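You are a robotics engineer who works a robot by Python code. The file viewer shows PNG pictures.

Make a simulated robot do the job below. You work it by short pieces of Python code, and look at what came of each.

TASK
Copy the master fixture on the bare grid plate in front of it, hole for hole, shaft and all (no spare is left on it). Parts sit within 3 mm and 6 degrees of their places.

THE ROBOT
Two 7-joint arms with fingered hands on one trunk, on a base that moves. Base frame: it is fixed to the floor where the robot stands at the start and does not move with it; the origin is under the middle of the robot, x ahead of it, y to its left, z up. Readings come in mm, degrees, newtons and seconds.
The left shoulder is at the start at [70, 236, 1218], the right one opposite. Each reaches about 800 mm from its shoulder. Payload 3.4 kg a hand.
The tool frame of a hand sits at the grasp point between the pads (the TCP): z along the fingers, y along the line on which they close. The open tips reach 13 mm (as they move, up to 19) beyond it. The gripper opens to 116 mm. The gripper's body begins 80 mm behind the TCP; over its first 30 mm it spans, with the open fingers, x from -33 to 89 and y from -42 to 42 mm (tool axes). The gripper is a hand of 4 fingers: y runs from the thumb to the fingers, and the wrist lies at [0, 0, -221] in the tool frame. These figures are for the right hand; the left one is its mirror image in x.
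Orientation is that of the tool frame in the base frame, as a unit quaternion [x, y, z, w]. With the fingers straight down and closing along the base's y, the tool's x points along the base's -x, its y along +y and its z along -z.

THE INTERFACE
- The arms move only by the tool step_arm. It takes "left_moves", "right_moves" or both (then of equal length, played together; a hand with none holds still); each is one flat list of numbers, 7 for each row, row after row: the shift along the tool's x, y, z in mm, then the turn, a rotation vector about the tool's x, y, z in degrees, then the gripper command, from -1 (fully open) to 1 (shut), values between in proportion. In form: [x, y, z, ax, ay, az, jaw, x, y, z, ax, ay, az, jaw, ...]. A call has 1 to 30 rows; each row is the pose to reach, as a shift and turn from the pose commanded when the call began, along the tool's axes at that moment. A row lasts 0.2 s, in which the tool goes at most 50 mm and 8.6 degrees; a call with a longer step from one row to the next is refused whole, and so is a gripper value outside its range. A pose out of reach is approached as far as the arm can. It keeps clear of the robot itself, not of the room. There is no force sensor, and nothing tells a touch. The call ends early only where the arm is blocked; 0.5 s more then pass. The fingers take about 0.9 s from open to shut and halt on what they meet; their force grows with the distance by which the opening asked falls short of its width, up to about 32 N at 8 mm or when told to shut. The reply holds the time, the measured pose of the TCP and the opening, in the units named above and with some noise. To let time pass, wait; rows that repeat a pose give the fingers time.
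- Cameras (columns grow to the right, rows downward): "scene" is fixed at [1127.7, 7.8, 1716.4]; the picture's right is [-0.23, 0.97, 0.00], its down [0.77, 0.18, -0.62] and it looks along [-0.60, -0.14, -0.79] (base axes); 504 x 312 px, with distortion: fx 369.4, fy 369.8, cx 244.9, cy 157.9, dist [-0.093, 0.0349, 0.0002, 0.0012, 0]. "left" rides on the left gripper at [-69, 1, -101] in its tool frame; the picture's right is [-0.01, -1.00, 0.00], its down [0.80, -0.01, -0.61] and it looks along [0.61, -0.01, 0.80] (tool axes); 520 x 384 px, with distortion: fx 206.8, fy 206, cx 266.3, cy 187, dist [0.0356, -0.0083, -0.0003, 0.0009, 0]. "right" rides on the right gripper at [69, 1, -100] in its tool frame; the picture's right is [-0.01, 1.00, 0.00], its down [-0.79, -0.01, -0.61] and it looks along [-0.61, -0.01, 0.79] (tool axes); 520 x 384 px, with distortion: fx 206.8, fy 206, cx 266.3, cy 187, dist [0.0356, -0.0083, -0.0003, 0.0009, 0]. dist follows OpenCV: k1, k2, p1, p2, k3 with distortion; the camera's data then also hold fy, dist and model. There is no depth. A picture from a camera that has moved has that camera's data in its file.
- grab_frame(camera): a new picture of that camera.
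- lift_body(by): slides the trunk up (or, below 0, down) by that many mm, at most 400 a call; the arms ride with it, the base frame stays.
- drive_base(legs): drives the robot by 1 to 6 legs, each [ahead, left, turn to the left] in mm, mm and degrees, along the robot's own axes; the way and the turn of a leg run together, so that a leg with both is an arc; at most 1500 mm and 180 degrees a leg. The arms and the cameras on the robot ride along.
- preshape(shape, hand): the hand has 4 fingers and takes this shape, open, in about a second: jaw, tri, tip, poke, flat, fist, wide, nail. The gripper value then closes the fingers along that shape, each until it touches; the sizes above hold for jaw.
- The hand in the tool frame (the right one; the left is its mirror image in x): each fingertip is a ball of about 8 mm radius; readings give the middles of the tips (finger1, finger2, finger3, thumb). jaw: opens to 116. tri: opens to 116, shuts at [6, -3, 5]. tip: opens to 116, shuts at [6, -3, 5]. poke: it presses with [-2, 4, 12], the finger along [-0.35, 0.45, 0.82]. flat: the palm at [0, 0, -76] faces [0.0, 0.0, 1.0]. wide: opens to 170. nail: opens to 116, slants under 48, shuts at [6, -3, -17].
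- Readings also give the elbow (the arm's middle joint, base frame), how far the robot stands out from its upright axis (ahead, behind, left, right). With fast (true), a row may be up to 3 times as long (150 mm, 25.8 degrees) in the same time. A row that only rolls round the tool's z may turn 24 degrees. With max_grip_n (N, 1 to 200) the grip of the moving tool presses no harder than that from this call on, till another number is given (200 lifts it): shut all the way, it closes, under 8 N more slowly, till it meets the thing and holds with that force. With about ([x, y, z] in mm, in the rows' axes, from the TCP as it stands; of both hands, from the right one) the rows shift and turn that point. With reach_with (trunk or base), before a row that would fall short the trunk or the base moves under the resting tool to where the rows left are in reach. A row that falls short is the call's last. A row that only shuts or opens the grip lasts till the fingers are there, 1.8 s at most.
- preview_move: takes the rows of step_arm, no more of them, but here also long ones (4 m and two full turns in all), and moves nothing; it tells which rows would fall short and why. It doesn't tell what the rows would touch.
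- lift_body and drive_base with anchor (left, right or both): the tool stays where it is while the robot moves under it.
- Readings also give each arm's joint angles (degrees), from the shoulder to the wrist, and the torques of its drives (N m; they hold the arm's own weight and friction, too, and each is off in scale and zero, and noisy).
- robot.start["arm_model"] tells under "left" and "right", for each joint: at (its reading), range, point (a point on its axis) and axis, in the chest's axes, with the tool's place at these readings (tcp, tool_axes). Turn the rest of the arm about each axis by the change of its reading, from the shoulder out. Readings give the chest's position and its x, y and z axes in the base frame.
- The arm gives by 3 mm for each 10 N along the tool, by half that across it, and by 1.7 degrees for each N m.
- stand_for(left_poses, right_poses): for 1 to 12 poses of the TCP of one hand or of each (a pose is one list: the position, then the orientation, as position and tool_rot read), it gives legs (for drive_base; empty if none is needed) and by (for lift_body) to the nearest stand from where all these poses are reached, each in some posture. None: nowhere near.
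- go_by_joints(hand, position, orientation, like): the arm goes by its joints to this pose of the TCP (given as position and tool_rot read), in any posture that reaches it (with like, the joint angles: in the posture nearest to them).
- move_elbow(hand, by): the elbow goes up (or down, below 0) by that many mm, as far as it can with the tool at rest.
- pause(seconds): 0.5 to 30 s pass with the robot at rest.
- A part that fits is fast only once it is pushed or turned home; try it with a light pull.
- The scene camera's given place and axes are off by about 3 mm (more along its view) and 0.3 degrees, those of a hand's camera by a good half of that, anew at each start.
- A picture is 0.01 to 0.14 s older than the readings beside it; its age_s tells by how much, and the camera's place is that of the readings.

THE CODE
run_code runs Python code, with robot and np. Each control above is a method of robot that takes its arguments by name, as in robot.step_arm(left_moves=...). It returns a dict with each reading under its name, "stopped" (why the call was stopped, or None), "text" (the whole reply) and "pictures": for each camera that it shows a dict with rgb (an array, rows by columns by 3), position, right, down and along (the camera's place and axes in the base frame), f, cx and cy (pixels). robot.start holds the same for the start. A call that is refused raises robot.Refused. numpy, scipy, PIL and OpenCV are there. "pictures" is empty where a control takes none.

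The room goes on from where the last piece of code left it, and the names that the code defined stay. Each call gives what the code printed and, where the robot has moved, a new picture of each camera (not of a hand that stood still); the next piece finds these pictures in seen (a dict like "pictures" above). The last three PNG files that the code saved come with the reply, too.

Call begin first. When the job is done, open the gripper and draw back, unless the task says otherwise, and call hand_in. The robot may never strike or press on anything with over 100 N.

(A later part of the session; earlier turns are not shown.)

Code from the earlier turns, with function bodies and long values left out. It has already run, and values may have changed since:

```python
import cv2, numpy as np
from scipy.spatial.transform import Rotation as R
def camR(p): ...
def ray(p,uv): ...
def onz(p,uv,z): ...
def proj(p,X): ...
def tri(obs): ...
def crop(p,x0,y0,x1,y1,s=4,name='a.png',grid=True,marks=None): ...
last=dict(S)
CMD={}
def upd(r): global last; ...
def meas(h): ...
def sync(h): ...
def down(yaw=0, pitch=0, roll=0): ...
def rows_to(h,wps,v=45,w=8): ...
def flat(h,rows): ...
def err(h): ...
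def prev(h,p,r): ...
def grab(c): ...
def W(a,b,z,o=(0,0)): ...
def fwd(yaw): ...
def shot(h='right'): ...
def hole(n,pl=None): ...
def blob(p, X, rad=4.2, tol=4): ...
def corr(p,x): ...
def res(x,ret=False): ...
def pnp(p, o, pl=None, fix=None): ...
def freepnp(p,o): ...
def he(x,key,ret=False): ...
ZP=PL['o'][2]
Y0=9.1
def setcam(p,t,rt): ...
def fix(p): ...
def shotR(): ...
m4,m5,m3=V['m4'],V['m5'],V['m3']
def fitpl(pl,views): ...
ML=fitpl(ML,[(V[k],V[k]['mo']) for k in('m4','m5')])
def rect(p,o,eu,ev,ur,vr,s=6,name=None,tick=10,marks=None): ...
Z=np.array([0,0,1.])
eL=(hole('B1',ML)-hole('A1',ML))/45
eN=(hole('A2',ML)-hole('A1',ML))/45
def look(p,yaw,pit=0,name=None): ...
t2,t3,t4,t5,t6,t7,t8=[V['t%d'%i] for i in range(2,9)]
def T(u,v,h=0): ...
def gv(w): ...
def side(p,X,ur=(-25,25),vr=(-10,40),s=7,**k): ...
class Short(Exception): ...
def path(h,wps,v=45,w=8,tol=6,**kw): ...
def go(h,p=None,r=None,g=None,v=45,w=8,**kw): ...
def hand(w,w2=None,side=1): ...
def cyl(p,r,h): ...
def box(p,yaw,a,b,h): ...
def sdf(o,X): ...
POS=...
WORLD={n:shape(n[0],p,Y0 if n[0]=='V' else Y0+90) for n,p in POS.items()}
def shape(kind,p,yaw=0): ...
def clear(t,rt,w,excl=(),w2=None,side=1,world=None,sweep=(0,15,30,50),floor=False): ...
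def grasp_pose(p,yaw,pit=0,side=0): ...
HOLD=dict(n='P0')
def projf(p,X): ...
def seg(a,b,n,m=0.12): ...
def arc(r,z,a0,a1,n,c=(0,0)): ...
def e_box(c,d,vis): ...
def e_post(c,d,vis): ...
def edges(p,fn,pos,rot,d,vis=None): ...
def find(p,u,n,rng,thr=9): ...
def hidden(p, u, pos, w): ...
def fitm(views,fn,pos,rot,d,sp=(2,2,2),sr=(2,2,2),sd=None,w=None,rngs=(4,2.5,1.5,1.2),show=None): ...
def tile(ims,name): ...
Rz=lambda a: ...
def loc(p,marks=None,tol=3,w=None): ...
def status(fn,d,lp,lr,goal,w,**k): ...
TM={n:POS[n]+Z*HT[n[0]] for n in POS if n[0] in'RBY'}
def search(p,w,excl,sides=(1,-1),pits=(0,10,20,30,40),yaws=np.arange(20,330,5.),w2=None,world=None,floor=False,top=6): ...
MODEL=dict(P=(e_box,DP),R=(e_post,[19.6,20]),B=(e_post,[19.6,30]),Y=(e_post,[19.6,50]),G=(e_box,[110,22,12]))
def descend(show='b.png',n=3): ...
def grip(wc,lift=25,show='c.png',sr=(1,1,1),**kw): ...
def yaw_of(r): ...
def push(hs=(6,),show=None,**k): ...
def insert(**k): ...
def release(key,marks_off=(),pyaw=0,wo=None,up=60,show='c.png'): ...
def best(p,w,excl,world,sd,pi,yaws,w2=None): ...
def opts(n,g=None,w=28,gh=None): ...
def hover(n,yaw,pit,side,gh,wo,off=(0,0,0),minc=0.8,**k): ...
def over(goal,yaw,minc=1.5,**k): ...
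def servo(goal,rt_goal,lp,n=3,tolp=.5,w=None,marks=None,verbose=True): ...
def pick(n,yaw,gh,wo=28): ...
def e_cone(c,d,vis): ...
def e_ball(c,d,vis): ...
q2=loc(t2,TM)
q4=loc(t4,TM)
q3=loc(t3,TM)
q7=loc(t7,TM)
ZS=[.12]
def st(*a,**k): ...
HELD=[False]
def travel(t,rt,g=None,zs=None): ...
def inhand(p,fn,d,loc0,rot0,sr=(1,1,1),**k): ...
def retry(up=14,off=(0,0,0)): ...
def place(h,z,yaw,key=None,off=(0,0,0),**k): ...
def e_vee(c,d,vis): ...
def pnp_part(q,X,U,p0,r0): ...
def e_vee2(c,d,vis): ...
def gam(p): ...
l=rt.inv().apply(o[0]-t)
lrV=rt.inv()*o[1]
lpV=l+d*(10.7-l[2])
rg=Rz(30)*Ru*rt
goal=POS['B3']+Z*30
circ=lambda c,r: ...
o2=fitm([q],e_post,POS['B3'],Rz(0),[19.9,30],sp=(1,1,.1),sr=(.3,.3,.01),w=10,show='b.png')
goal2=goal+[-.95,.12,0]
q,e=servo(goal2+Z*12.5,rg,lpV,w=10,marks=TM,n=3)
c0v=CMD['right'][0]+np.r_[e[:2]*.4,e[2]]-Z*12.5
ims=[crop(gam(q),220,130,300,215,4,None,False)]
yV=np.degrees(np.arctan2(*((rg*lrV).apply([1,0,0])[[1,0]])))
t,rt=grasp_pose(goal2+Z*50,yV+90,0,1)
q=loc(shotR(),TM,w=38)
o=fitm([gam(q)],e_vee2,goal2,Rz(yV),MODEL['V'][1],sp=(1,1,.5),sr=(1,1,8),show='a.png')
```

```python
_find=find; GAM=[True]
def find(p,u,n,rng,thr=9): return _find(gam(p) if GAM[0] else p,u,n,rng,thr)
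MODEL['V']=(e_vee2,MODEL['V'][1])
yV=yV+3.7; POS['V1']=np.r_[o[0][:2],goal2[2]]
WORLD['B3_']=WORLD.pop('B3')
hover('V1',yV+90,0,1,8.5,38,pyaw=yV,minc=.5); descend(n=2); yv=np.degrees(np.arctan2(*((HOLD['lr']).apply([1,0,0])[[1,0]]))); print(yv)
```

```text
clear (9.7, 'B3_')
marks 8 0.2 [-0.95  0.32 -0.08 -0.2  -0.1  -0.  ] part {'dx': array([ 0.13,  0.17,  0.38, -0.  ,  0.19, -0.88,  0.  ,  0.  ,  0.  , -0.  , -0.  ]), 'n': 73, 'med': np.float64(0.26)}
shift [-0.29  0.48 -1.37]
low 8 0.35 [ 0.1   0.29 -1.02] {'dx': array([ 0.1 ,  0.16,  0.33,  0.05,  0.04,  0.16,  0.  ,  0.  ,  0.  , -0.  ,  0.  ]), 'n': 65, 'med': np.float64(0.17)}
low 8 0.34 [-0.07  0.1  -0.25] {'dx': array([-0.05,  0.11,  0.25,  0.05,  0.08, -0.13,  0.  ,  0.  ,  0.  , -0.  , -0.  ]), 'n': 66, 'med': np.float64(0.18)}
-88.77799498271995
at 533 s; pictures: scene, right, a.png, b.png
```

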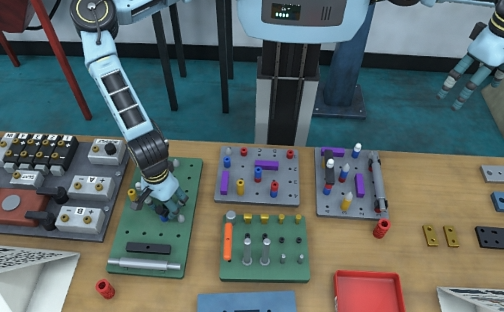

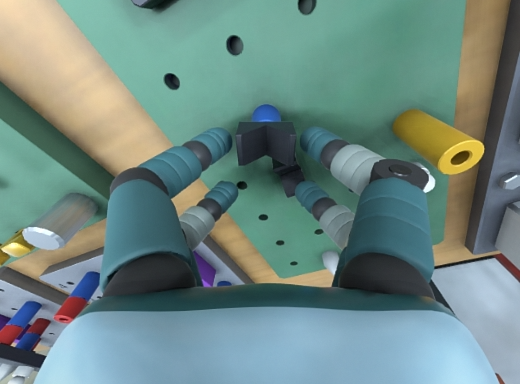

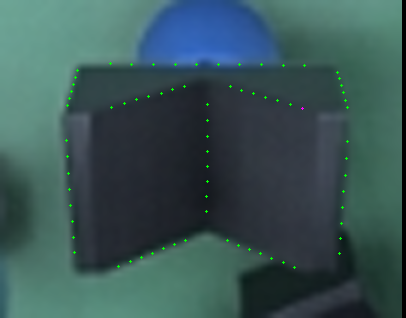

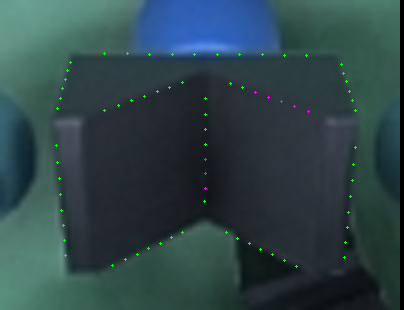

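```python
go('right',g=gv(22)); s1=shotR(); print(last['right_opening'],last['right_fingertips'])
l,r_,info=inhand(s1,*MODEL['V'],HOLD['lp'],HOLD['lr'],sp=(1,1,1),sr=(2,2,4),show='a.png'); print(HOLD['lp'],l,info)
```

```text
23.6 [[19.4, 21.0, 2.8], [-18.9, 9.3, 0.6], [-18.8, -7.4, 0.9], [18.4, -21.4, 3.6]]
[18.87060354  0.00402518 13.16954317] [18.6951573   0.03638341 13.12175961] {'dx': array([-0.18,  0.01,  0.05, -0.13,  0.68,  0.51,  0.  ,  0.  ,  0.  ,  0.  ,  0.  ]), 'n': 66, 'med': np.float64(0.22)}
at 535 s; pictures: scene, right, a.png
```

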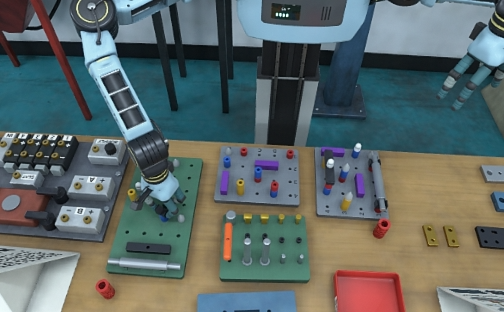

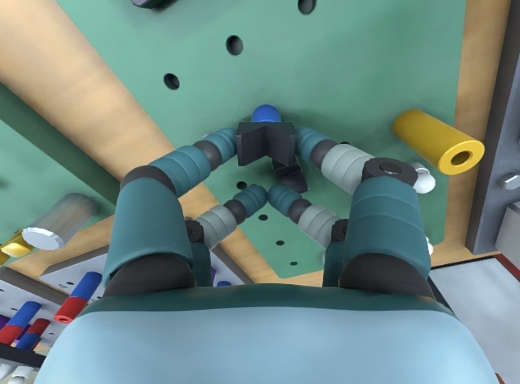

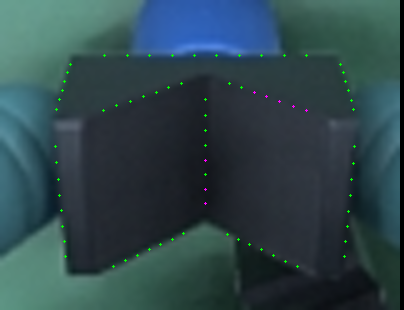

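```python
import inspect
def travel(t,rt,g=None,zs=None):
    c,rc=CMD['right']; y0,y1=yaw_of(rc),yaw_of(rt); r0=Rz(-y0)*rc; r1=Rz(-y1)*rt; dr=(r0.inv()*r1).as_rotvec()
    ro=lambda s:Rz(y0+(y1-y0)*s)*r0*R.from_rotvec(dr*s)
    z=max(c[2],t[2],940); H=hand(40)
    if HELD[0]:
        lp=HOLD['lp']; L=dict(P=28,G=50,S=85,V=10).get(HOLD['n'][0],0)
        H=np.vstack([H]+[np.r_[lp+HOLD['lr'].apply([x,0,0]),12,0][None] for x in np.linspace(-L,L,9)])
    def cl(z):
        X=np.array([np.r_[c[:2]+(t[:2]-c[:2])*s,z]+ro(s).apply(H[:,:3]) for s in np.linspace(0,1,25)])
        return min((sdf(o,X)-H[:,3]).min() for os_ in WORLD.values() for o in os_)
    while cl(z)<14 and z<1080: z+=8
    wp=[]
    if c[2]<z-1: wp.append((np.r_[c[:2],z],None,None,30))
    a=np.r_[c[:2],z]; b=np.r_[t[:2],z]; n=max(1,int(np.ceil(abs(y1-y0)/60)))
    for i in range(1,n+1): wp.append((a+(b-a)*i/n,ro(i/n),g))
    if t[2]<z-1: wp.append((t,rt,g,25))
    path('right',wp,v=35,w=7)
_grip=grip; _release=release
def grip(*a,**k): HELD[0]=True; return _grip(*a,**k)
def release(*a,**k): HELD[0]=False; return _release(*a,**k)
grip(22,sr=(3,3,3))
WORLD['B3']=WORLD.pop('B3_'); TM['B3']=TM.pop('hV1'); TM['hV1']=T(88,132); TM['B3']=POS['B3']+Z*30
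```

```text
opening 24.3 [[19.4, 21.0, 2.8], [-18.9, 7.9, -1.0], [-18.6, -6.9, 0.9], [18.8, -21.2, 4.2]]
opening 23.9 [-0.6 -2.   0.8]
in hand [18.87  0.   13.17] -> [18.73  0.22 13.13] [-0.9 -0.7 -1. ] {'dx': array([-0.19, -0.18,  0.04, -0.65,  0.92,  0.96,  0.  ,  0.  ,  0.  , -0.  ,  0.  ]), 'n': 67, 'med': np.float64(0.16)}
at 539 s; pictures: scene, right, c.png
```

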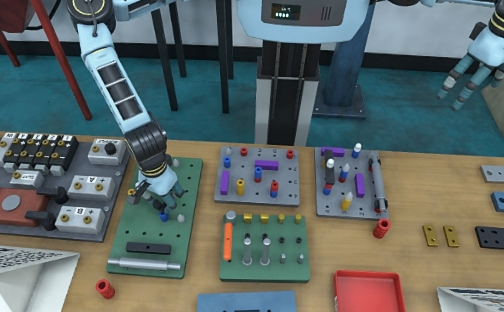

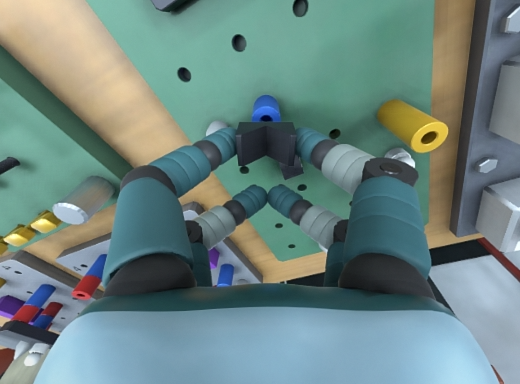

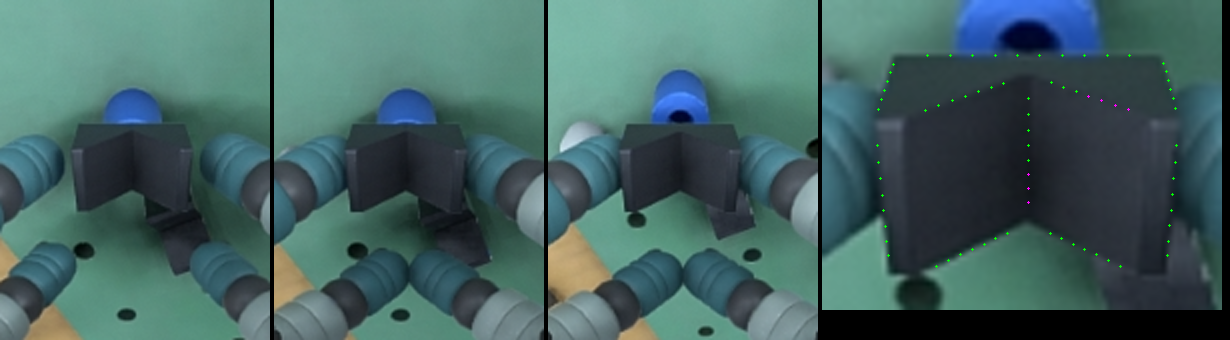

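```python
over(hole('A1')+Z*20,Y0+90,pyaw=Y0,sr=(2,2,2)); ok=insert(sr=(3,3,3)); print(ok)
```

```text
clear (10.3, 'xA1_0')
in hand [18.73  0.22 13.13] -> [18.79  0.69 13.19] [-0.1 -1.  -0.8] 0.2
 servo [-0.25  0.25  0.52] [-0.31  0.23  0.04] 5 0.03
6  hand [-0.22 -1.23  5.99] part [ 0.11 -1.44  6.23] axis [-0.9 -0.2] marks 5 0.03 fit 0.16 dz 0.8
-3  hand [ 0.13 -0.27 -2.12] part [-0.04  0.54 -0.7 ] axis [ 0.1 -2.8] marks 5 0.04 fit 0.22 dz 1.0
True
at 549 s; pictures: scene, right, a.png, b.png
```

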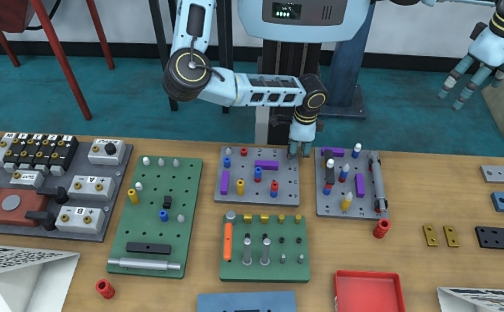

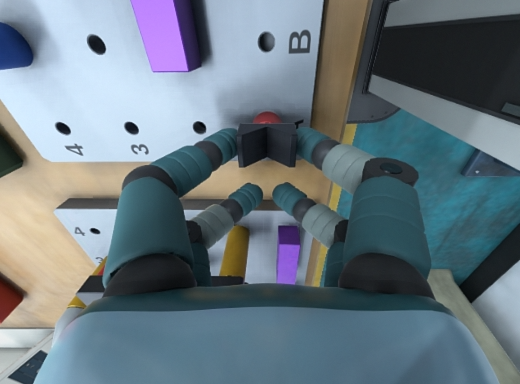

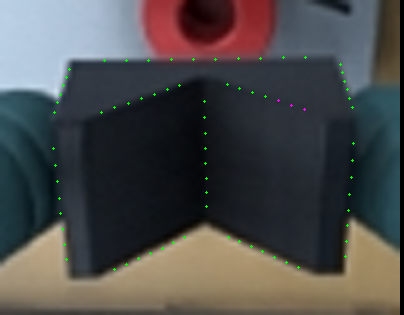

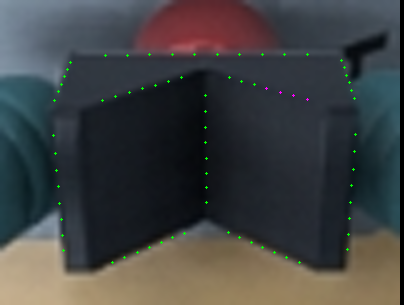

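```python
release('xA1_20',['xA1_0'],pyaw=Y0)
for du in(10,-10):
    print(du,[(a,clear(*grasp_pose(POS['V0']+Rz(a).apply(W(du,0,11)),Y0+180+a,0,1),25,['V0'])) for a in(0,-20,-35,-45,35,45)])
for a in(-35,-45,35,45): print(a,[clear(*grasp_pose(POS['V0']+Z*11,Y0+a+k,0,1),37,['V0']) for k in(90,270)])
```

```text
placed xA1_20 6 {'dx': array([ 0.16, -0.08, -0.44,  1.36, -0.19, -0.47,  0.  , -0.  , -0.  , -0.  , -0.  ]), 'n': 71, 'med': np.float64(0.11)}
10 [(0, (20.6, 'K3')), (-20, (13.5, 'B3')), (-35, (6.6, 'B3')), (-45, (1.3, 'B3')), (35, (6.6, 'B3')), (45, (1.3, 'B3'))]
-10 [(0, (20.9, 'Y0')), (-20, (28.5, 'K3')), (-35, (21.7, 'K3')), (-45, (18.0, 'K3')), (35, (4.4, 'Y0')), (45, (0.3, 'Y0'))]
-35 [(-7.0, 'B3'), (5.4, 'B3')]
-45 [(-12.3, 'B3'), (6.1, 'Y0')]
35 [(5.4, 'B3'), (-7.0, 'B3')]
45 [(11.6, 'B3'), (-12.3, 'B3')]
at 554 s; pictures: scene, right, c.png
```

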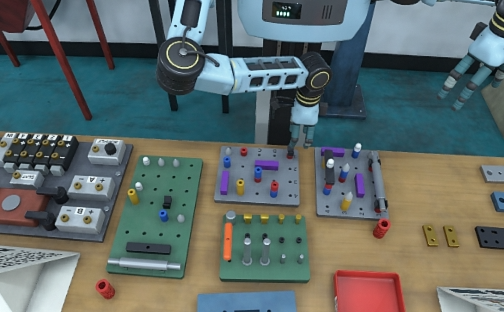

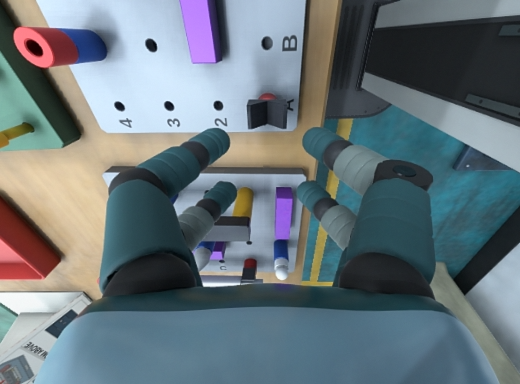

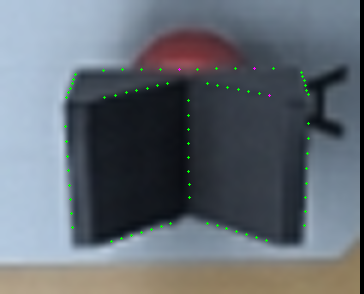

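```python
print([(a,clear(*grasp_pose(POS['V0']+Rz(a).apply(W(-10.5,0,11)),Y0+180+a,0,1),26,['V0']),clear(*grasp_pose(POS['V0']+Z*11,Y0+a+270,0,1),38,['V0'])) for a in(-50,-60,-70)])
hover('V0',Y0+180,0,1,11.2,26,off=W(-10.5,0,0),pyaw=Y0,show=None); descend(n=2,show=None)
go('right',g=gv(12)); s1=shotR(); print(last['right_opening'])
l,r_,info=inhand(s1,*MODEL['V'],HOLD['lp'],HOLD['lr'],sp=(1,1,1),sr=(2,2,4),show='a.png'); print(HOLD['lp'],l,info)
```

```text
[(-50, (16.4, 'K3'), (4.5, 'Y0')), (-60, (13.2, 'B3'), (5.6, 'Y0')), (-70, (7.1, 'B3'), (12.0, 'Y0'))]
clear (20.8, 'Y0')
marks 6 0.11 [-0.7  -1.3  -0.85 -0.11  0.05 -0.07] part {'dx': array([-0.34, -0.01,  0.15, -0.  ,  0.08,  0.08,  0.  ,  0.  , -0.  ,  0.  ,  0.  ]), 'n': 72, 'med': np.float64(0.1)}
shift [ 0.07  1.35 -0.  ]
low 5 0.11 [-0.05 -0.71 -2.23] {'dx': array([ 0.03,  0.05, -0.22, -0.05,  0.28,  0.25, -0.  ,  0.  , -0.  ,  0.  ,  0.  ]), 'n': 71, 'med': np.float64(0.1)}
low 5 0.11 [-0.12  0.12  0.11] {'dx': array([ 0.11, -0.01, -0.04, -0.  ,  0.04, -0.04, -0.  ,  0.  , -0.  ,  0.  ,  0.  ]), 'n': 67, 'med': np.float64(0.1)}
13.4
[29.28696714 -0.07063743 16.19664679] [29.37083594  0.3013894  16.20310151] {'dx': array([ 0.14, -0.35, -0.01,  0.51,  0.03,  0.66,  0.  , -0.  , -0.  ,  0.  ,  0.  ]), 'n': 71, 'med': np.float64(0.13)}
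at 563 s; pictures: scene, right, a.png
```

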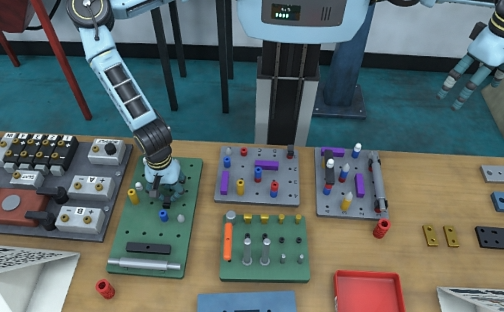

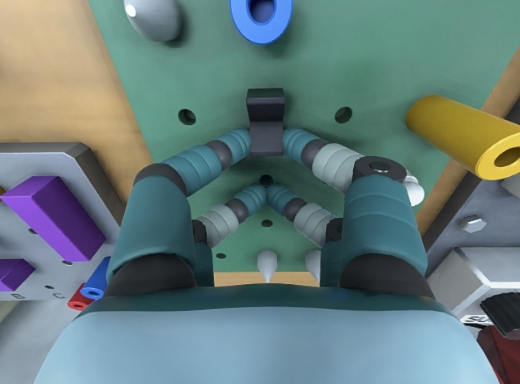

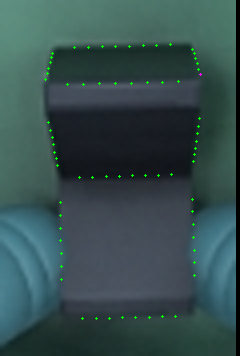

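```python
c,rc=CMD['right']; pv=c+rc.apply(l); A=-65
path('right',[(pv+Rz(a).apply(c-pv)+Z*.4,Rz(a)*rc,None) for a in np.linspace(0,A,19)[1:]],w=4)
s1=shotR(); l2,r2,info=inhand(s1,*MODEL['V'],l,r_,sp=(1,1,1),sr=(2,2,6)); print(info)
yV=np.degrees(np.arctan2(*((s1['pose'][1]*r2).apply([1,0,0])[[1,0]]))); print(yV)
go('right',g=gv(26)); go('right',CMD['right'][0]+Z*45,v=8)
WORLD['V0']=[box(POS['V0'],yV,30,18,18.6)]
hover('V0',yV+270,0,1,11,38,pyaw=yV); descend(n=2); print(np.degrees(np.arctan2(*((HOLD['lr']).apply([1,0,0])[[1,0]]))))
```

```text
{'dx': array([ 0.25,  0.11,  0.  , -0.63, -0.24,  0.62, -0.  ,  0.  , -0.  ,  0.  ,  0.  ]), 'n': 67, 'med': np.float64(0.15)}
-54.66837365402793
clear (7.5, 'Y0')
marks 7 0.59 [ 0.28  0.7  -0.04  0.06 -0.19  0.1 ] part {'dx': array([ 0.27,  0.26,  0.09, -0.04,  0.07, -5.46,  0.  , -0.  ,  0.  , -0.  , -0.  ]), 'n': 67, 'med': np.float64(0.12)}
shift [ 0.11  1.89 -0.01]
low 5 0.38 [-0.12  0.03 -0.69] {'dx': array([-0.54, -0.29, -0.13,  0.02, -0.01, -0.13,  0.  , -0.  ,  0.  , -0.  , -0.  ]), 'n': 64, 'med': np.float64(0.15)}
95.29040914443658
at 577 s; pictures: scene, right, a.png, b.png
```

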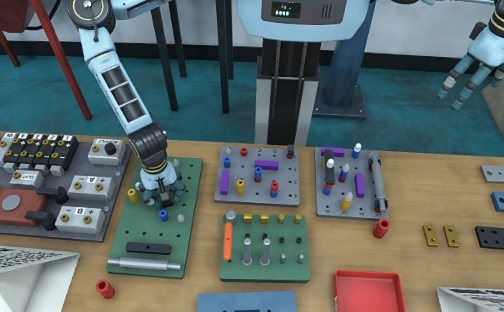

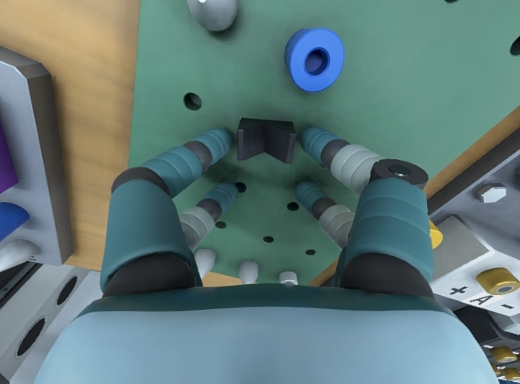

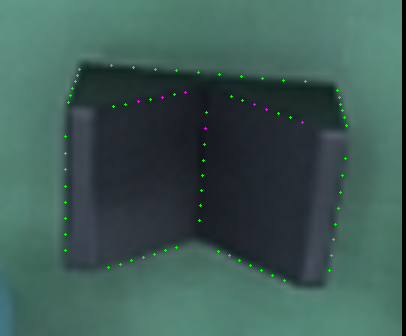

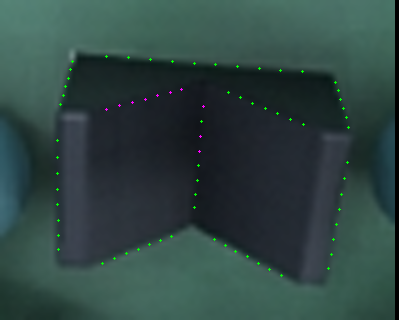

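```python
c,rc=CMD['right']; pv=c+rc.apply(HOLD['lp']); a=-5.3
go('right',pv+Rz(a).apply(c-pv),Rz(a)*rc,w=3); HOLD['rt']=Rz(a)*HOLD['rt']
q=loc(shotR(),TM,w=38); o=fitm([q],e_vee2,HOLD['pos'],HOLD['rot'],MODEL['V'][1],sp=(.7,.7,.2),sr=(.2,.2,1)); tt,rr=q['pose']
HOLD.update(lp=rr.inv().apply(o[0]-tt),lr=rr.inv()*o[1],s0=q); print(HOLD['lp'],np.degrees(np.arctan2(*((HOLD['lr']).apply([1,0,0])[[1,0]]))))
grip(22,sr=(3,3,3))
```

```text
[18.42364225  0.28522013 17.23817961] 90.48916469332805
opening 24.5 [[18.9, 20.6, 4.6], [-19.4, 10.0, 1.6], [-19.3, -11.1, 1.0], [18.6, -19.9, 4.1]]
opening 23.2 [-0.1 -0.6  0.1]
in hand [18.42  0.29 17.24] -> [18.23  0.65 17.15] [ 0.3 -0.7 -0.2] {'dx': array([ 0.02, -0.41,  0.09, -0.07,  0.73,  0.17,  0.  ,  0.  ,  0.  , -0.  ,  0.  ]), 'n': 72, 'med': np.float64(0.11)}
at 583 s; pictures: scene, right, c.png
```

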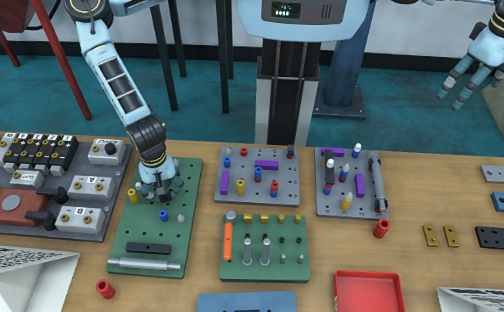

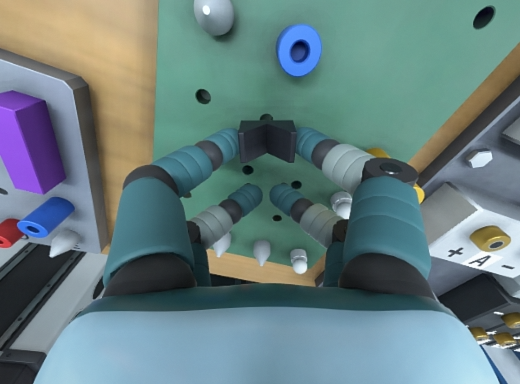

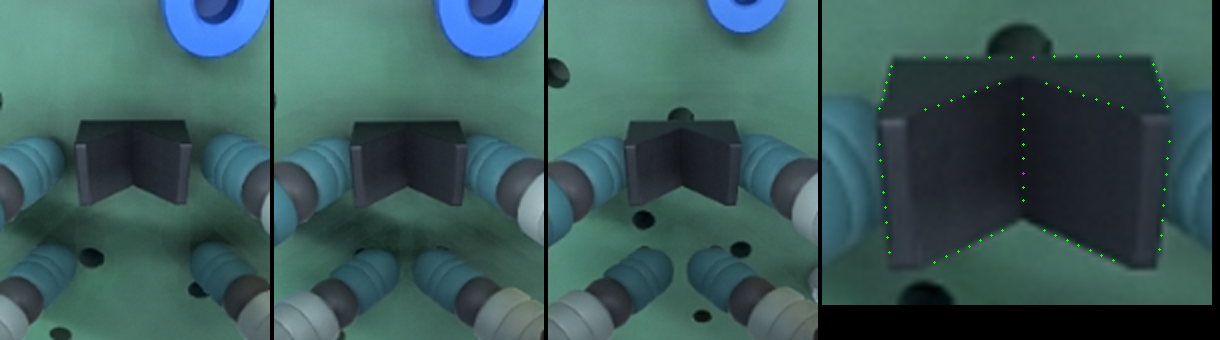

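```python
over(hole('D1')+Z*20,Y0+90,pyaw=Y0,sr=(2,2,2)); ok=insert(sr=(3,3,3)); print(ok)
if ok: release('xD1_20',['xD1_0'],pyaw=Y0); opts('Y0',hole('A3'),gh=30)
```

```text
clear (5.1, 'pB2')
in hand [18.23  0.65 17.15] -> [18.15  0.24 17.22] [ 1.1 -0.6  0.5] 0.16
 servo [-0.28  0.05  0.91] [-0.27  0.63 -0.  ] 8 0.21
6  hand [ 0.33 -0.37  6.66] part [ 0.32 -0.54  6.37] axis [-0.4  0. ] marks 8 0.22 fit 0.14 dz 0.9
-3  hand [ 0.31  0.03 -1.07] part [ 0.3   0.45 -0.72] axis [-1.3 -2. ] marks 8 0.24 fit 0.15 dz 0.9
True
placed xD1_20 7 {'dx': array([ 0.22, -0.16,  0.16,  1.13,  0.21,  0.55,  0.  , -0.  , -0.  , -0.  , -0.  ]), 'n': 72, 'med': np.float64(0.12)}
pick [(34, 22.7, 'panel'), (69, 11.9, 'W1'), (254, 10.5, 'W1')]
place [(104, 27.8, 'pB2'), (169, 18.8, 'pB2'), (39, 10.7, 'xB4_30')]
at 599 s; pictures: scene, right, a.png, b.png, c.png
```

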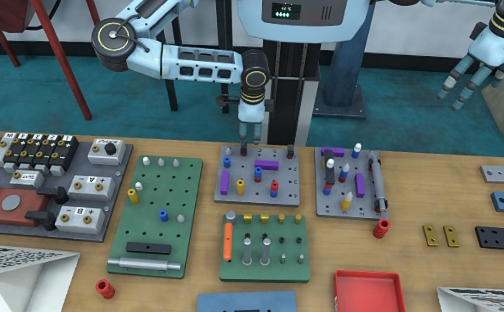

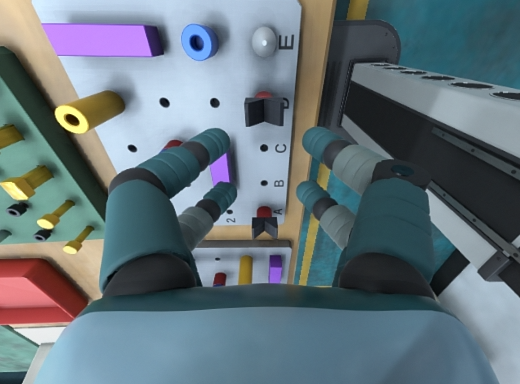

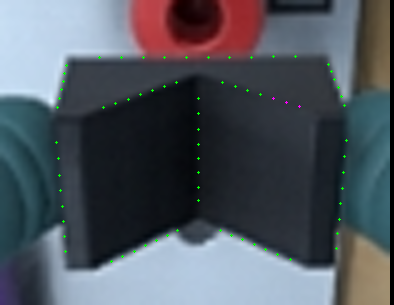

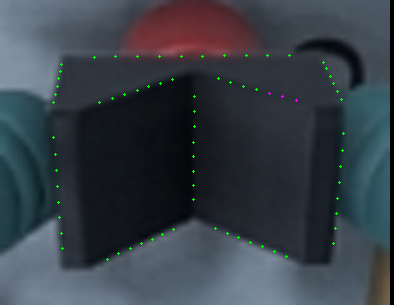

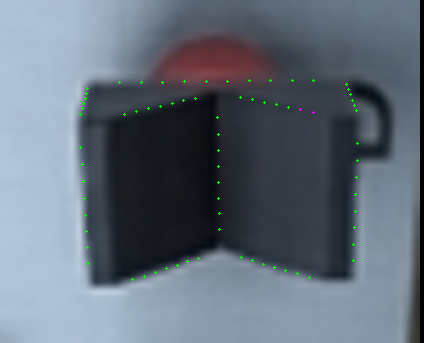

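```python
GAM[0]=False
pick('Y0',59,30,28); place('A3',0,104); opts('W1',hole('E2')+Z*30,w=26,gh=11); opts('W0',w=26,gh=11)
```

```text
clear (15.1, 'W1')
marks 10 0.19 [-0.71 -1.06 -1.02 -0.11 -0.15 -0.11] part {'dx': array([ 0.06,  0.27, -0.41,  0.05, -0.06, -0.  , -0.  , -0.  ]), 'n': 88, 'med': np.float64(0.19)}
shift [-0.1   0.35  0.07]
low 9 0.34 [-0.24  0.43 -1.  ] {'dx': array([-0.01,  0.24, -0.27,  0.07,  0.02,  0.  , -0.  , -0.  ]), 'n': 88, 'med': np.float64(0.16)}
low 10 0.35 [-0.02 -0.37 -0.45] {'dx': array([-0.03,  0.24, -0.24,  0.08,  0.  ,  0.  , -0.  , -0.  ]), 'n': 88, 'med': np.float64(0.12)}
opening 15.1 [[18.9, 14.2, 4.4], [-19.5, 6.2, 1.3], [-19.5, -5.2, 0.4], [18.0, -14.0, 4.5]]
opening 13.2 [ 0.1 -2.   1.2]
in hand [19.36  0.05 36.09] -> [18.94  0.13 36.01] [ 0.1 -0.6  0. ] {'dx': array([ 0.14,  0.4 ,  0.09,  0.43, -0.36,  0.  ,  0.  ,  0.  ]), 'n': 88, 'med': np.float64(0.14)}
clear (28.4, 'pB2')
in hand [18.94  0.13 36.01] -> [18.61  0.11 35.94] [ 0.4 -0.3  0. ] 0.13
 servo [0.26 0.89 0.37] [0.05 0.36 0.11] 5 0.24
 servo [-0.62 -0.32 -0.11] [0.05 0.37 0.17] 5 0.22
 servo [-0.64 -0.31 -0.05] [0.04 0.37 0.19] 5 0.21
6  hand [-0.14 -0.05  5.81] part [-0.25  0.15  6.5 ] axis [ 0.1 -0.9] marks 5 0.23 fit 0.11 dz 1.8
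-3  hand [-0.08  0.06 -1.8 ] part [-0.13  0.23 -0.55] axis [ 0.1 -0.3] marks 5 0.25 fit 0.14 dz 3.4
placed xA3_0 5 {'dx': array([-0.27,  0.3 , -1.58,  0.04,  0.17, -0.  , -0.  , -0.  ]), 'n': 88, 'med': np.float64(0.16)}
pick [(79, 36.9, 'panel'), (114, 32.6, 'W0'), (149, 20.8, 'W0')]
place [(249, 17.3, 'pE3'), (304, 16.7, 'pE3'), (69, 15.8, 'pE3')]
pick [(279, 7.4, 'panel'), (34, 6.1, 'K0'), (164, 6.1, 'K0')]
at 626 s; pictures: scene, right, a.png, b.png, c.png
```

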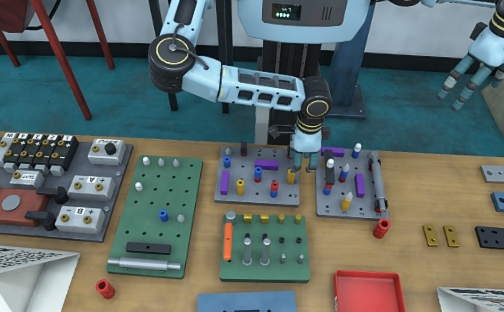

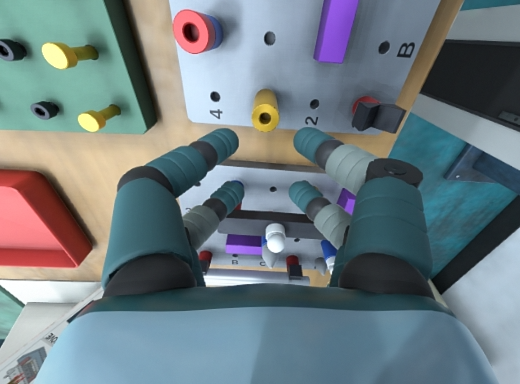

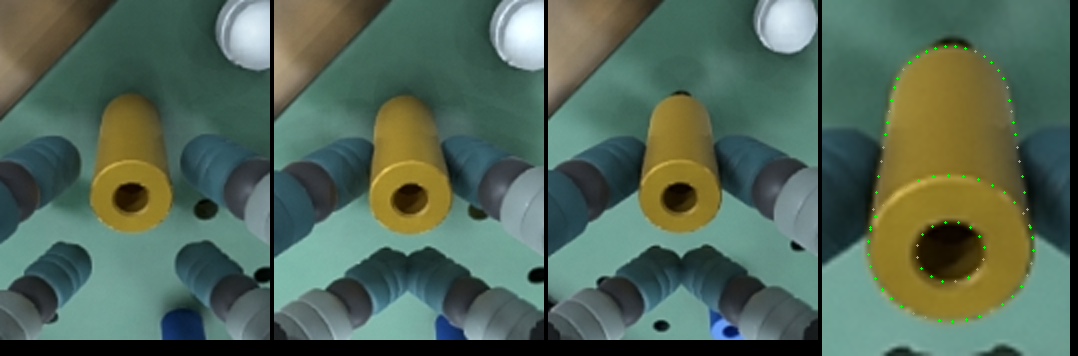

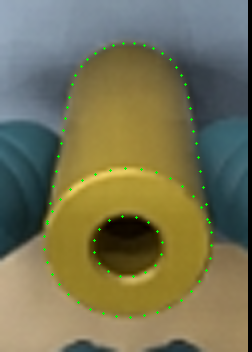

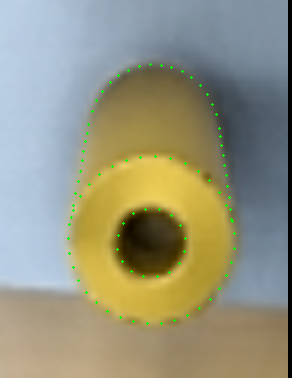

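```python
pick('W1',89,10.5,26)
```

```text
clear (33.5, 'W0')
marks 9 0.29 [-0.27 -0.08  0.43 -0.18  0.19  0.01] part {'dx': array([ 0.02,  0.19, -0.09,  0.05,  0.  , -0.  ,  0.  , -0.  , -0.  , -0.  ]), 'n': 48, 'med': np.float64(0.07)}
shift [-0.18  0.45 -0.57]
low 8 0.34 [ 0.35  0.08 -1.07] {'dx': array([ 0.17,  0.2 ,  0.01,  0.04, -0.03, -0.  ,  0.  , -0.  , -0.  , -0.  ]), 'n': 48, 'med': np.float64(0.11)}
low 8 0.32 [-0.26  0.01 -0.9 ] {'dx': array([ 0.17,  0.17,  0.02,  0.03, -0.04, -0.  ,  0.  , -0.  , -0.  , -0.  ]), 'n': 47, 'med': np.float64(0.1)}
opening 15.0 [[18.7, 13.6, 4.8], [-19.7, 6.6, 0.9], [-19.4, -6.3, 0.8], [17.7, -14.0, 4.4]]
opening 13.4 [-0.5 -0.7 -0. ]
in hand [18.89  0.31 16.58] -> [19.9   0.02 16.59] [0.6 0.  0. ] {'dx': array([ 0.28, -1.01, -0.02, -0.03, -0.59, -0.  , -0.  ,  0.  , -0.  , -0.  ]), 'n': 46, 'med': np.float64(0.09)}
at 638 s; pictures: scene, right, a.png
```

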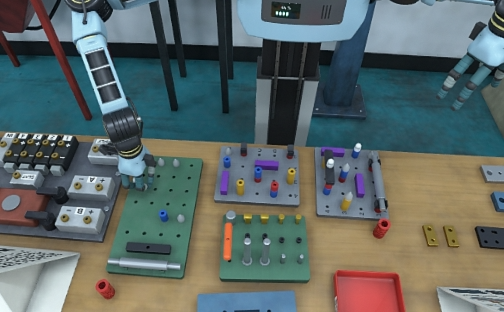

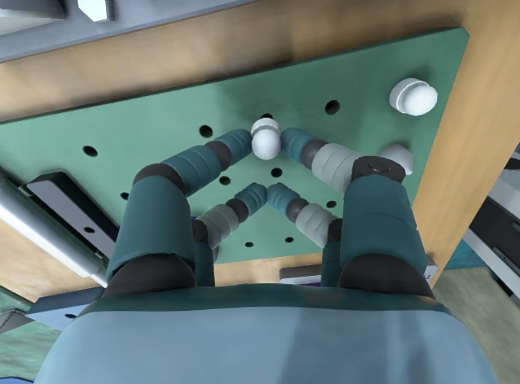

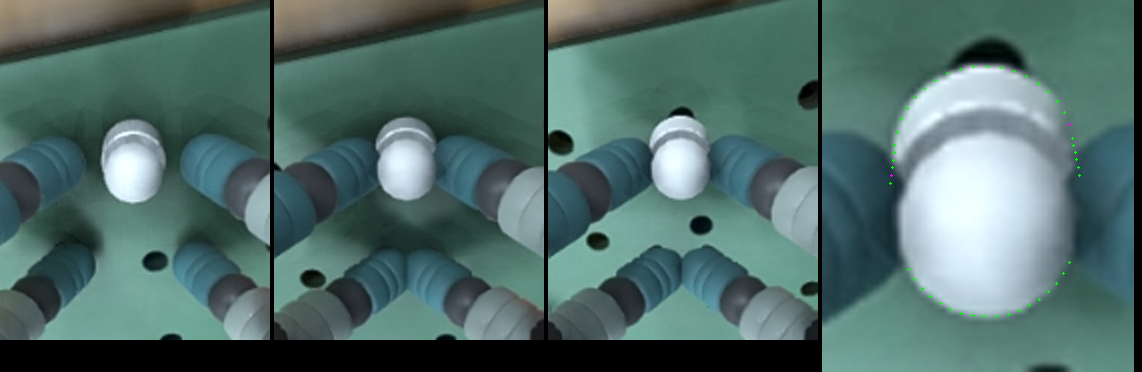

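```python
for k in('s0','s1','s2'):
    ZS[0]=3; l,r_,info=inhand(HOLD[k],*MODEL['W'],HOLD['lp'],HOLD['lr'],sp=(3,3,3),sr=(.5,.5,.01)); ZS[0]=.12; print(k,l.round(2),info['med'])
for k in('s0','s1'):
    q=loc(HOLD[k],TM,w=18); print(k,q['nm'],q['pose'][1].inv().apply(HOLD['pos']-q['pose'][0]).round(2))
```

```text
s0 [18.92  0.26 16.46] 0.11
s1 [19.32  0.02 17.26] 0.08
s2 [19.83  0.02 16.84] 0.12
s0 9 [18.92  0.61 17.02]
s1 8 [19.36  0.8  16.05]
at 638 s; pictures: none, as the robot has not moved
```

```python
place('E2',30,69); print(prev('right',POS['G0']+Z*60,down(99))[:200]); print(prev('right',POS['S0']+Z*60,down(99))[:300])
```

```text
clear (7.6, 'xE2_0')
in hand [19.9   0.02 16.59] -> [20.6  -0.03 16.6 ] [-1.3  0.  -0. ] 0.11
 servo [ 0.15 -0.07  0.47] [-0.17  0.16 -0.07] 5 0.12
6  hand [-0.13  0.98  5.2 ] part [-0.24  0.87  5.39] axis [-0.8 -0.4] marks 3 0.03 fit 0.1 dz -1.0
-3  hand [ 0.3   0.21 -1.66] part [ 0.15  0.28 -1.48] axis [ 1.4 -0.2] marks 3 0.04 fit 0.15 dz 1.3
placed xE2_30 5 {'dx': array([-0.03, -0.15, -0.08,  0.58, -0.14, -0.  ,  0.  , -0.  , -0.  , -0.  ]), 'n': 48, 'med': np.float64(0.08)}
every row is in reach
right fingertips at the last pose, as now bent (base frame): [[797.0, -330.0, 920.0], [791.0, -293.0, 921.0], [835.0, -286.0, 920.0], [841.0, -324.0, 921.0]]
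every row is in reach
right fingertips at the last pose, as now bent (base frame): [[838.0, -323.0, 920.0], [833.0, -286.0, 921.0], [876.0, -279.0, 920.0], [882.0, -317.0, 921.0]]
at 651 s; pictures: scene, right, b.png, c.png
```

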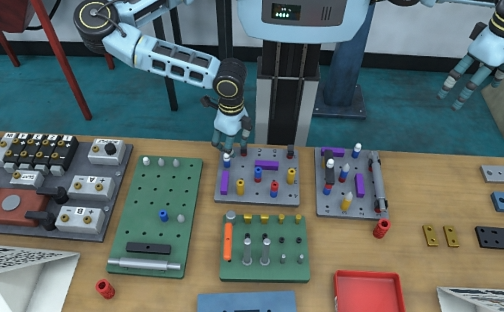

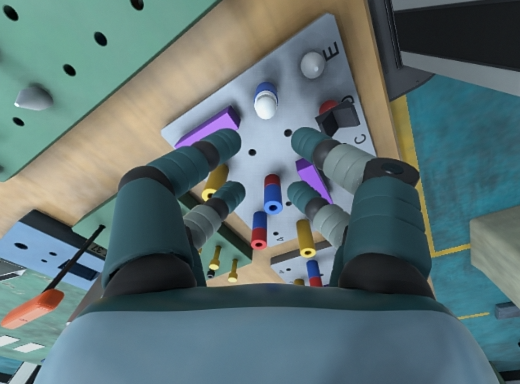

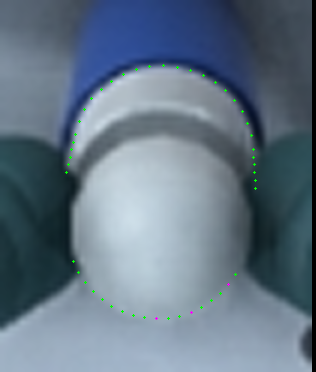

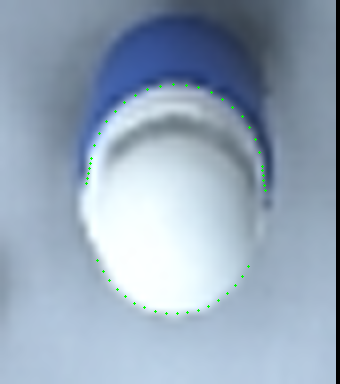

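```python
def e_shaft(c,d,vis):
    r1,L1,r2,L2=d[0]/2,d[1]/2,d[2]/2,d[3]/2; a=np.arctan2(c[2],c[1]); D=np.hypot(c[1],c[2]); E=[]
    for r,xs in((r1,[(-L1,L1,22)]),(r2,[(-L2,-L1,7),(L1,L2,7)])):
        b=np.arccos(r/D)
        for s in(1,-1):
            for x0,x1,n in xs: E.append(seg([x0,r*np.cos(a+s*b),r*np.sin(a+s*b)],[x1,r*np.cos(a+s*b),r*np.sin(a+s*b)],n,.08 if n>10 else .25))
    for r,L in((r1,L1),(r2,L2)):
        for s in(1,-1):
            facing=s*vis[0]>L
            th=a+np.linspace(-1.25,1.25,10)+(np.pi if (facing and r==r2) else 0)
            E.append((np.c_[np.full(10,s*L),r*np.cos(th),r*np.sin(th)],np.c_[0*th,-np.sin(th),np.cos(th)]))
    return E
q8=loc(t8,TM)
o=fitm([q8,q7,q3,q4,q2],e_shaft,T(262,66.5,11),Rz(Y0+90),[22,117,15,178],sp=(2,2,2),sr=(.01,1,1),sd=[2,3,2,3],show='a.png'); print(o[2],o[3]); oS=o
q4m=pnp(m4,m4['mo'],ML)[0]; q5m=pnp(m5,m5['mo'],ML)[0]
cM=(hole('A1',ML)+hole('D1',ML))/2+Z*38
o=fitm([q4m,q5m,m3],e_shaft,cM,Rz(ML['yaw']-90),oS[2],sp=(2,2,2),sr=(.01,1,1),sd=[1,2,1,2],show='b.png'); print(o[2],o[3],(o[0]-cM)@eL,(o[0]-cM)@eN,o[0][2]-ZP)
```

```text
[ 21.95489046 114.76327572  13.8846775  174.96956258] {'dx': array([ 0.01, -0.4 , -0.91, -0.  , -0.27,  0.03, -0.05, -2.24, -1.12, -3.03]), 'n': 485, 'med': np.float64(0.2)}
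[ 20.39352038 114.16373412  15.89790358 173.67886846] {'dx': array([-0.22, -0.98, -2.14,  0.  , -0.96, -0.58, -1.56, -0.6 ,  2.01, -1.29]), 'n': 310, 'med': np.float64(0.28)} 0.35042926235406063 0.9449749973775207 35.86347979420873
at 651 s; pictures: a.png, b.png
```

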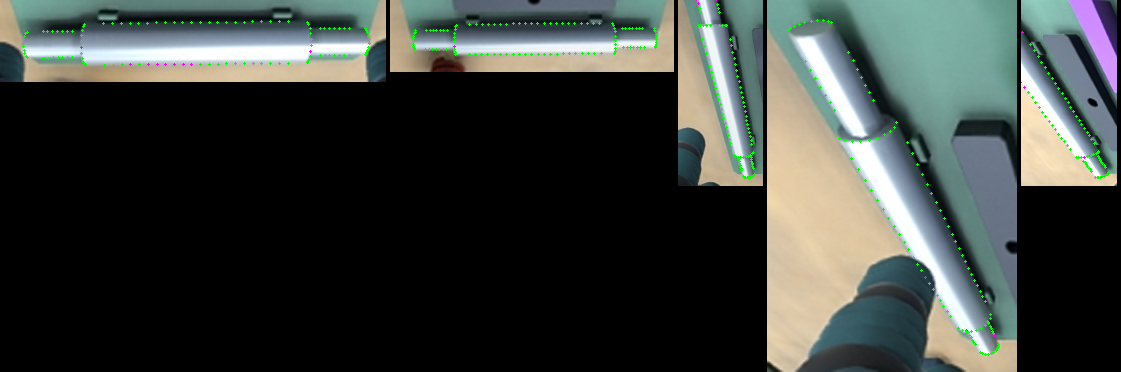

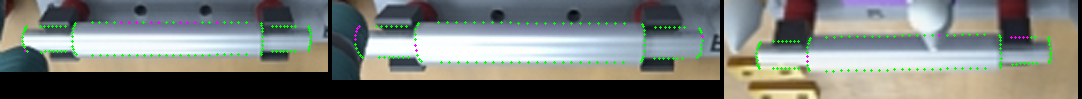

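```python
MODEL['S']=(e_shaft,[22,114.8,14,175]); POS['S0']=np.r_[oS[0][:2],ZP+10.8]
def rod(p,yaw):
    a=Rz(yaw); return [box(p-Z*7.8,yaw,115,22,15.6),box(p-Z*11,yaw,115,15.6,22),box(p-Z*7,yaw,175,14,14)]
WORLD['S0']=rod(POS['S0'],Y0+90); WORLD['G0']=shape('G',POS['G0'],Y0+90)
for w in(26,28): print(clear(*grasp_pose(POS['S0']+Z*.5,Y0+90,0,0),w,['S0']))
hover('S0',Y0+90,0,0,.7,27,pyaw=Y0+90,minc=0);
```

```text
(-0.5, 'G0')
(-1.3, 'G0')
Traceback (most recent call last):
  File "code83", line 7, in <module>
    hover('S0',Y0+90,0,0,.7,27,pyaw=Y0+90,minc=0);
    ~~~~~^^^^^^^^^^^^^^^^^^^^^^^^^^^^^^^^^^^^^^^^
  File "code38", line 8, in hover
    assert c[0]>=minc,c
           ^^^^^^^^^^
AssertionError: (-0.8, 'G0')
at 651 s; pictures: none, as the robot has not moved
```

```python
hover('S0',Y0+90,0,0,1.0,25,off=W(.5,0,0),pyaw=Y0+90,minc=0); descend(n=2);
```

```text
clear (0.6, 'G0')
marks 6 0.53 [ 0.23  0.02  0.18  0.16 -0.1   0.18] part {'dx': array([ 0.24,  0.4 ,  0.2 ,  0.21,  0.03,  0.08, -0.  ,  0.  , -0.  ,  0.  ]), 'n': 97, 'med': np.float64(0.12)}
shift [-1.74  0.68 -0.52]
PROBLEM None (array([ 1.3,  0.4, 23.1]), array([ 0.27, -0.38, -0.34])) ['time: 655.7', 'right hand out of reach, approached as far as the arm can: row 2 (row 2: the arm is stretched; short by 5.0 mm and 0.0 degrees)', "right joints allow a turn about the tool's z of: [180.0, -170.0]", 'trunk travel left (down, up): [-826.0, 114.0]'] [70.5, 17.9, -95.5, 12.1, -82.1, 69.0, -5.4]
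Traceback (most recent call last):
  File "code84", line 2, in <module>
    hover('S0',Y0+90,0,0,1.0,25,off=W(.5,0,0),pyaw=Y0+90,minc=0); descend(n=2);
                                                                  ~~~~~~~^^^^^
  File "code33", line 27, in descend
    path('right',[(HOLD['cmd']+Z*25,None,None),(HOLD['cmd']+Z*1,None,None,8)])
    ~~~~^^^^^^^^^^^^^^^^^^^^^^^^^^^^^^^^^^^^^^^^^^^^^^^^^^^^^^^^^^^^^^^^^^^^^^
  File "code23", line 21, in path
    raise Short()
Short
at 656 s; pictures: scene, right, a.png
```

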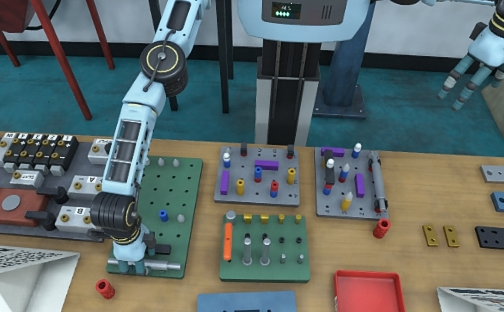

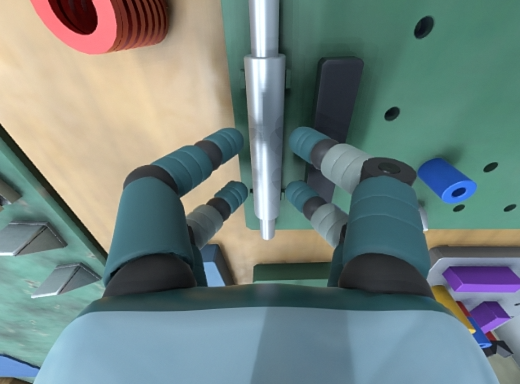

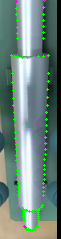

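```python
go('right',CMD['right'][0]+[-25,0,45]); r=upd(robot.lift_body(by=-130,anchor='right')); print(r['stopped'],r['right_position'],r['left_position'],r['chest position']); sync('right'); sync('left')
print(prev('right',POS['S0']+Z*5,down(99))[:100])
hover('S0',Y0+90,0,0,1.0,25,off=W(.5,0,0),pyaw=Y0+90,minc=0); descend(n=2); print(last['right_joint angles'])
```

```text
None [829.1, -301.3, 950.6] [479.4, 327.6, 1100.1] [200.4, -60.0, 1192.0]
every row is in reach
right fingertips at the last pose, as now bent (base frame): [[841.0, -323.0, 
clear (0.6, 'G0')
marks 6 0.5 [ 1.18  0.17  0.51  0.22 -0.04  0.23] part {'dx': array([ 0.24,  0.34,  0.19,  0.17,  0.03,  0.13, -0.  , -0.  , -0.  ,  0.  ]), 'n': 98, 'med': np.float64(0.11)}
shift [-1.09  0.96  1.34]
low 3 0.49 [ 0.44 -0.01 -1.06] {'dx': array([-0.34,  0.39,  0.18,  0.11,  0.02,  0.25, -0.  , -0.  ,  0.  ,  0.  ]), 'n': 95, 'med': np.float64(0.13)}
low 3 0.53 [-0.46 -0.24  0.07] {'dx': array([-0.5 ,  0.3 ,  0.06,  0.12,  0.02,  0.25, -0.  , -0.  , -0.  ,  0.  ]), 'n': 96, 'med': np.float64(0.15)}
[84.0, 35.6, -98.1, 45.5, -85.6, 77.9, 10.3]
at 665 s; pictures: scene, right, left, a.png, b.png
```

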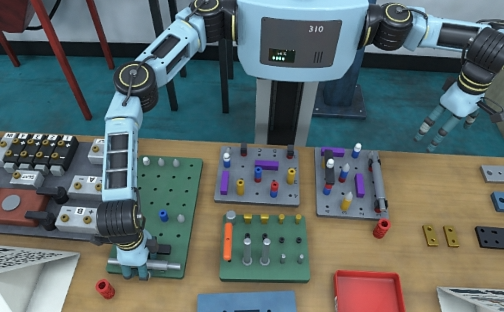

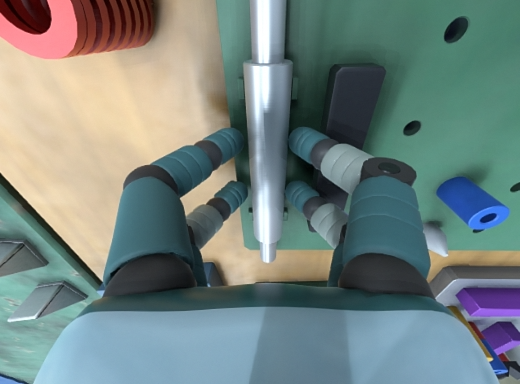

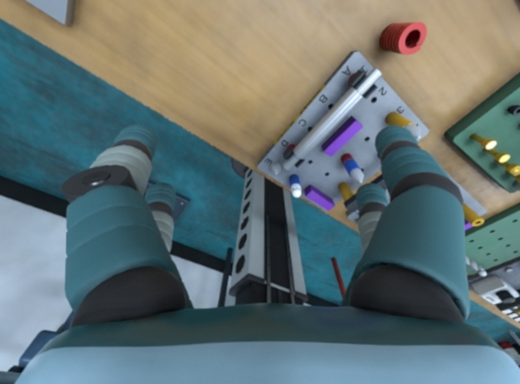

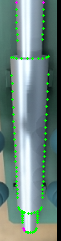

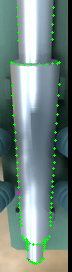

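```python
go('right',CMD['right'][0]-Z*1.2); q=loc(shotR(),TM,w=25); o=fitm([q],e_shaft,HOLD['pos'],HOLD['rot'],MODEL['S'][1],sp=(.7,.7,.3),sr=(.01,.2,.5)); tt,rr=q['pose']
HOLD.update(lp=rr.inv().apply(o[0]-tt),lr=rr.inv()*o[1],s0=q); print(HOLD['lp'])
ZS[0]=1.; grip(12,lift=12,sr=(1,1,1)); ZS[0]=.12
upd(robot.pause(seconds=3)); s=shotR(); tile([crop(x,200,0,335,280,3,None) for x in(HOLD['s1'],HOLD['s2'],s)],'a.png'); print(last['right_opening'],last['right_fingertips'])
```

```text
[0.50188889 1.26815531 5.13501823]
opening 18.9 [[19.0, 16.8, 4.0], [-19.6, 17.1, 3.9], [-19.6, -17.7, 4.5], [19.1, -14.6, 4.0]]
opening 19.2 [ 1.6 -0.7 -2.5]
in hand [0.5  1.27 5.14] -> [0.79 0.88 4.25] [-0.   0.4 -0.1] {'dx': array([ 0.43, -0.22,  0.88, -0.39, -0.06,  0.13,  0.  , -0.  ,  0.  ,  0.  ]), 'n': 94, 'med': np.float64(0.18)}
19.3 [[19.2, 15.8, 3.6], [-19.7, 15.7, 4.5], [-19.0, -15.5, 3.9], [18.7, -15.6, 3.1]]
at 674 s; pictures: scene, right, c.png, a.png
```

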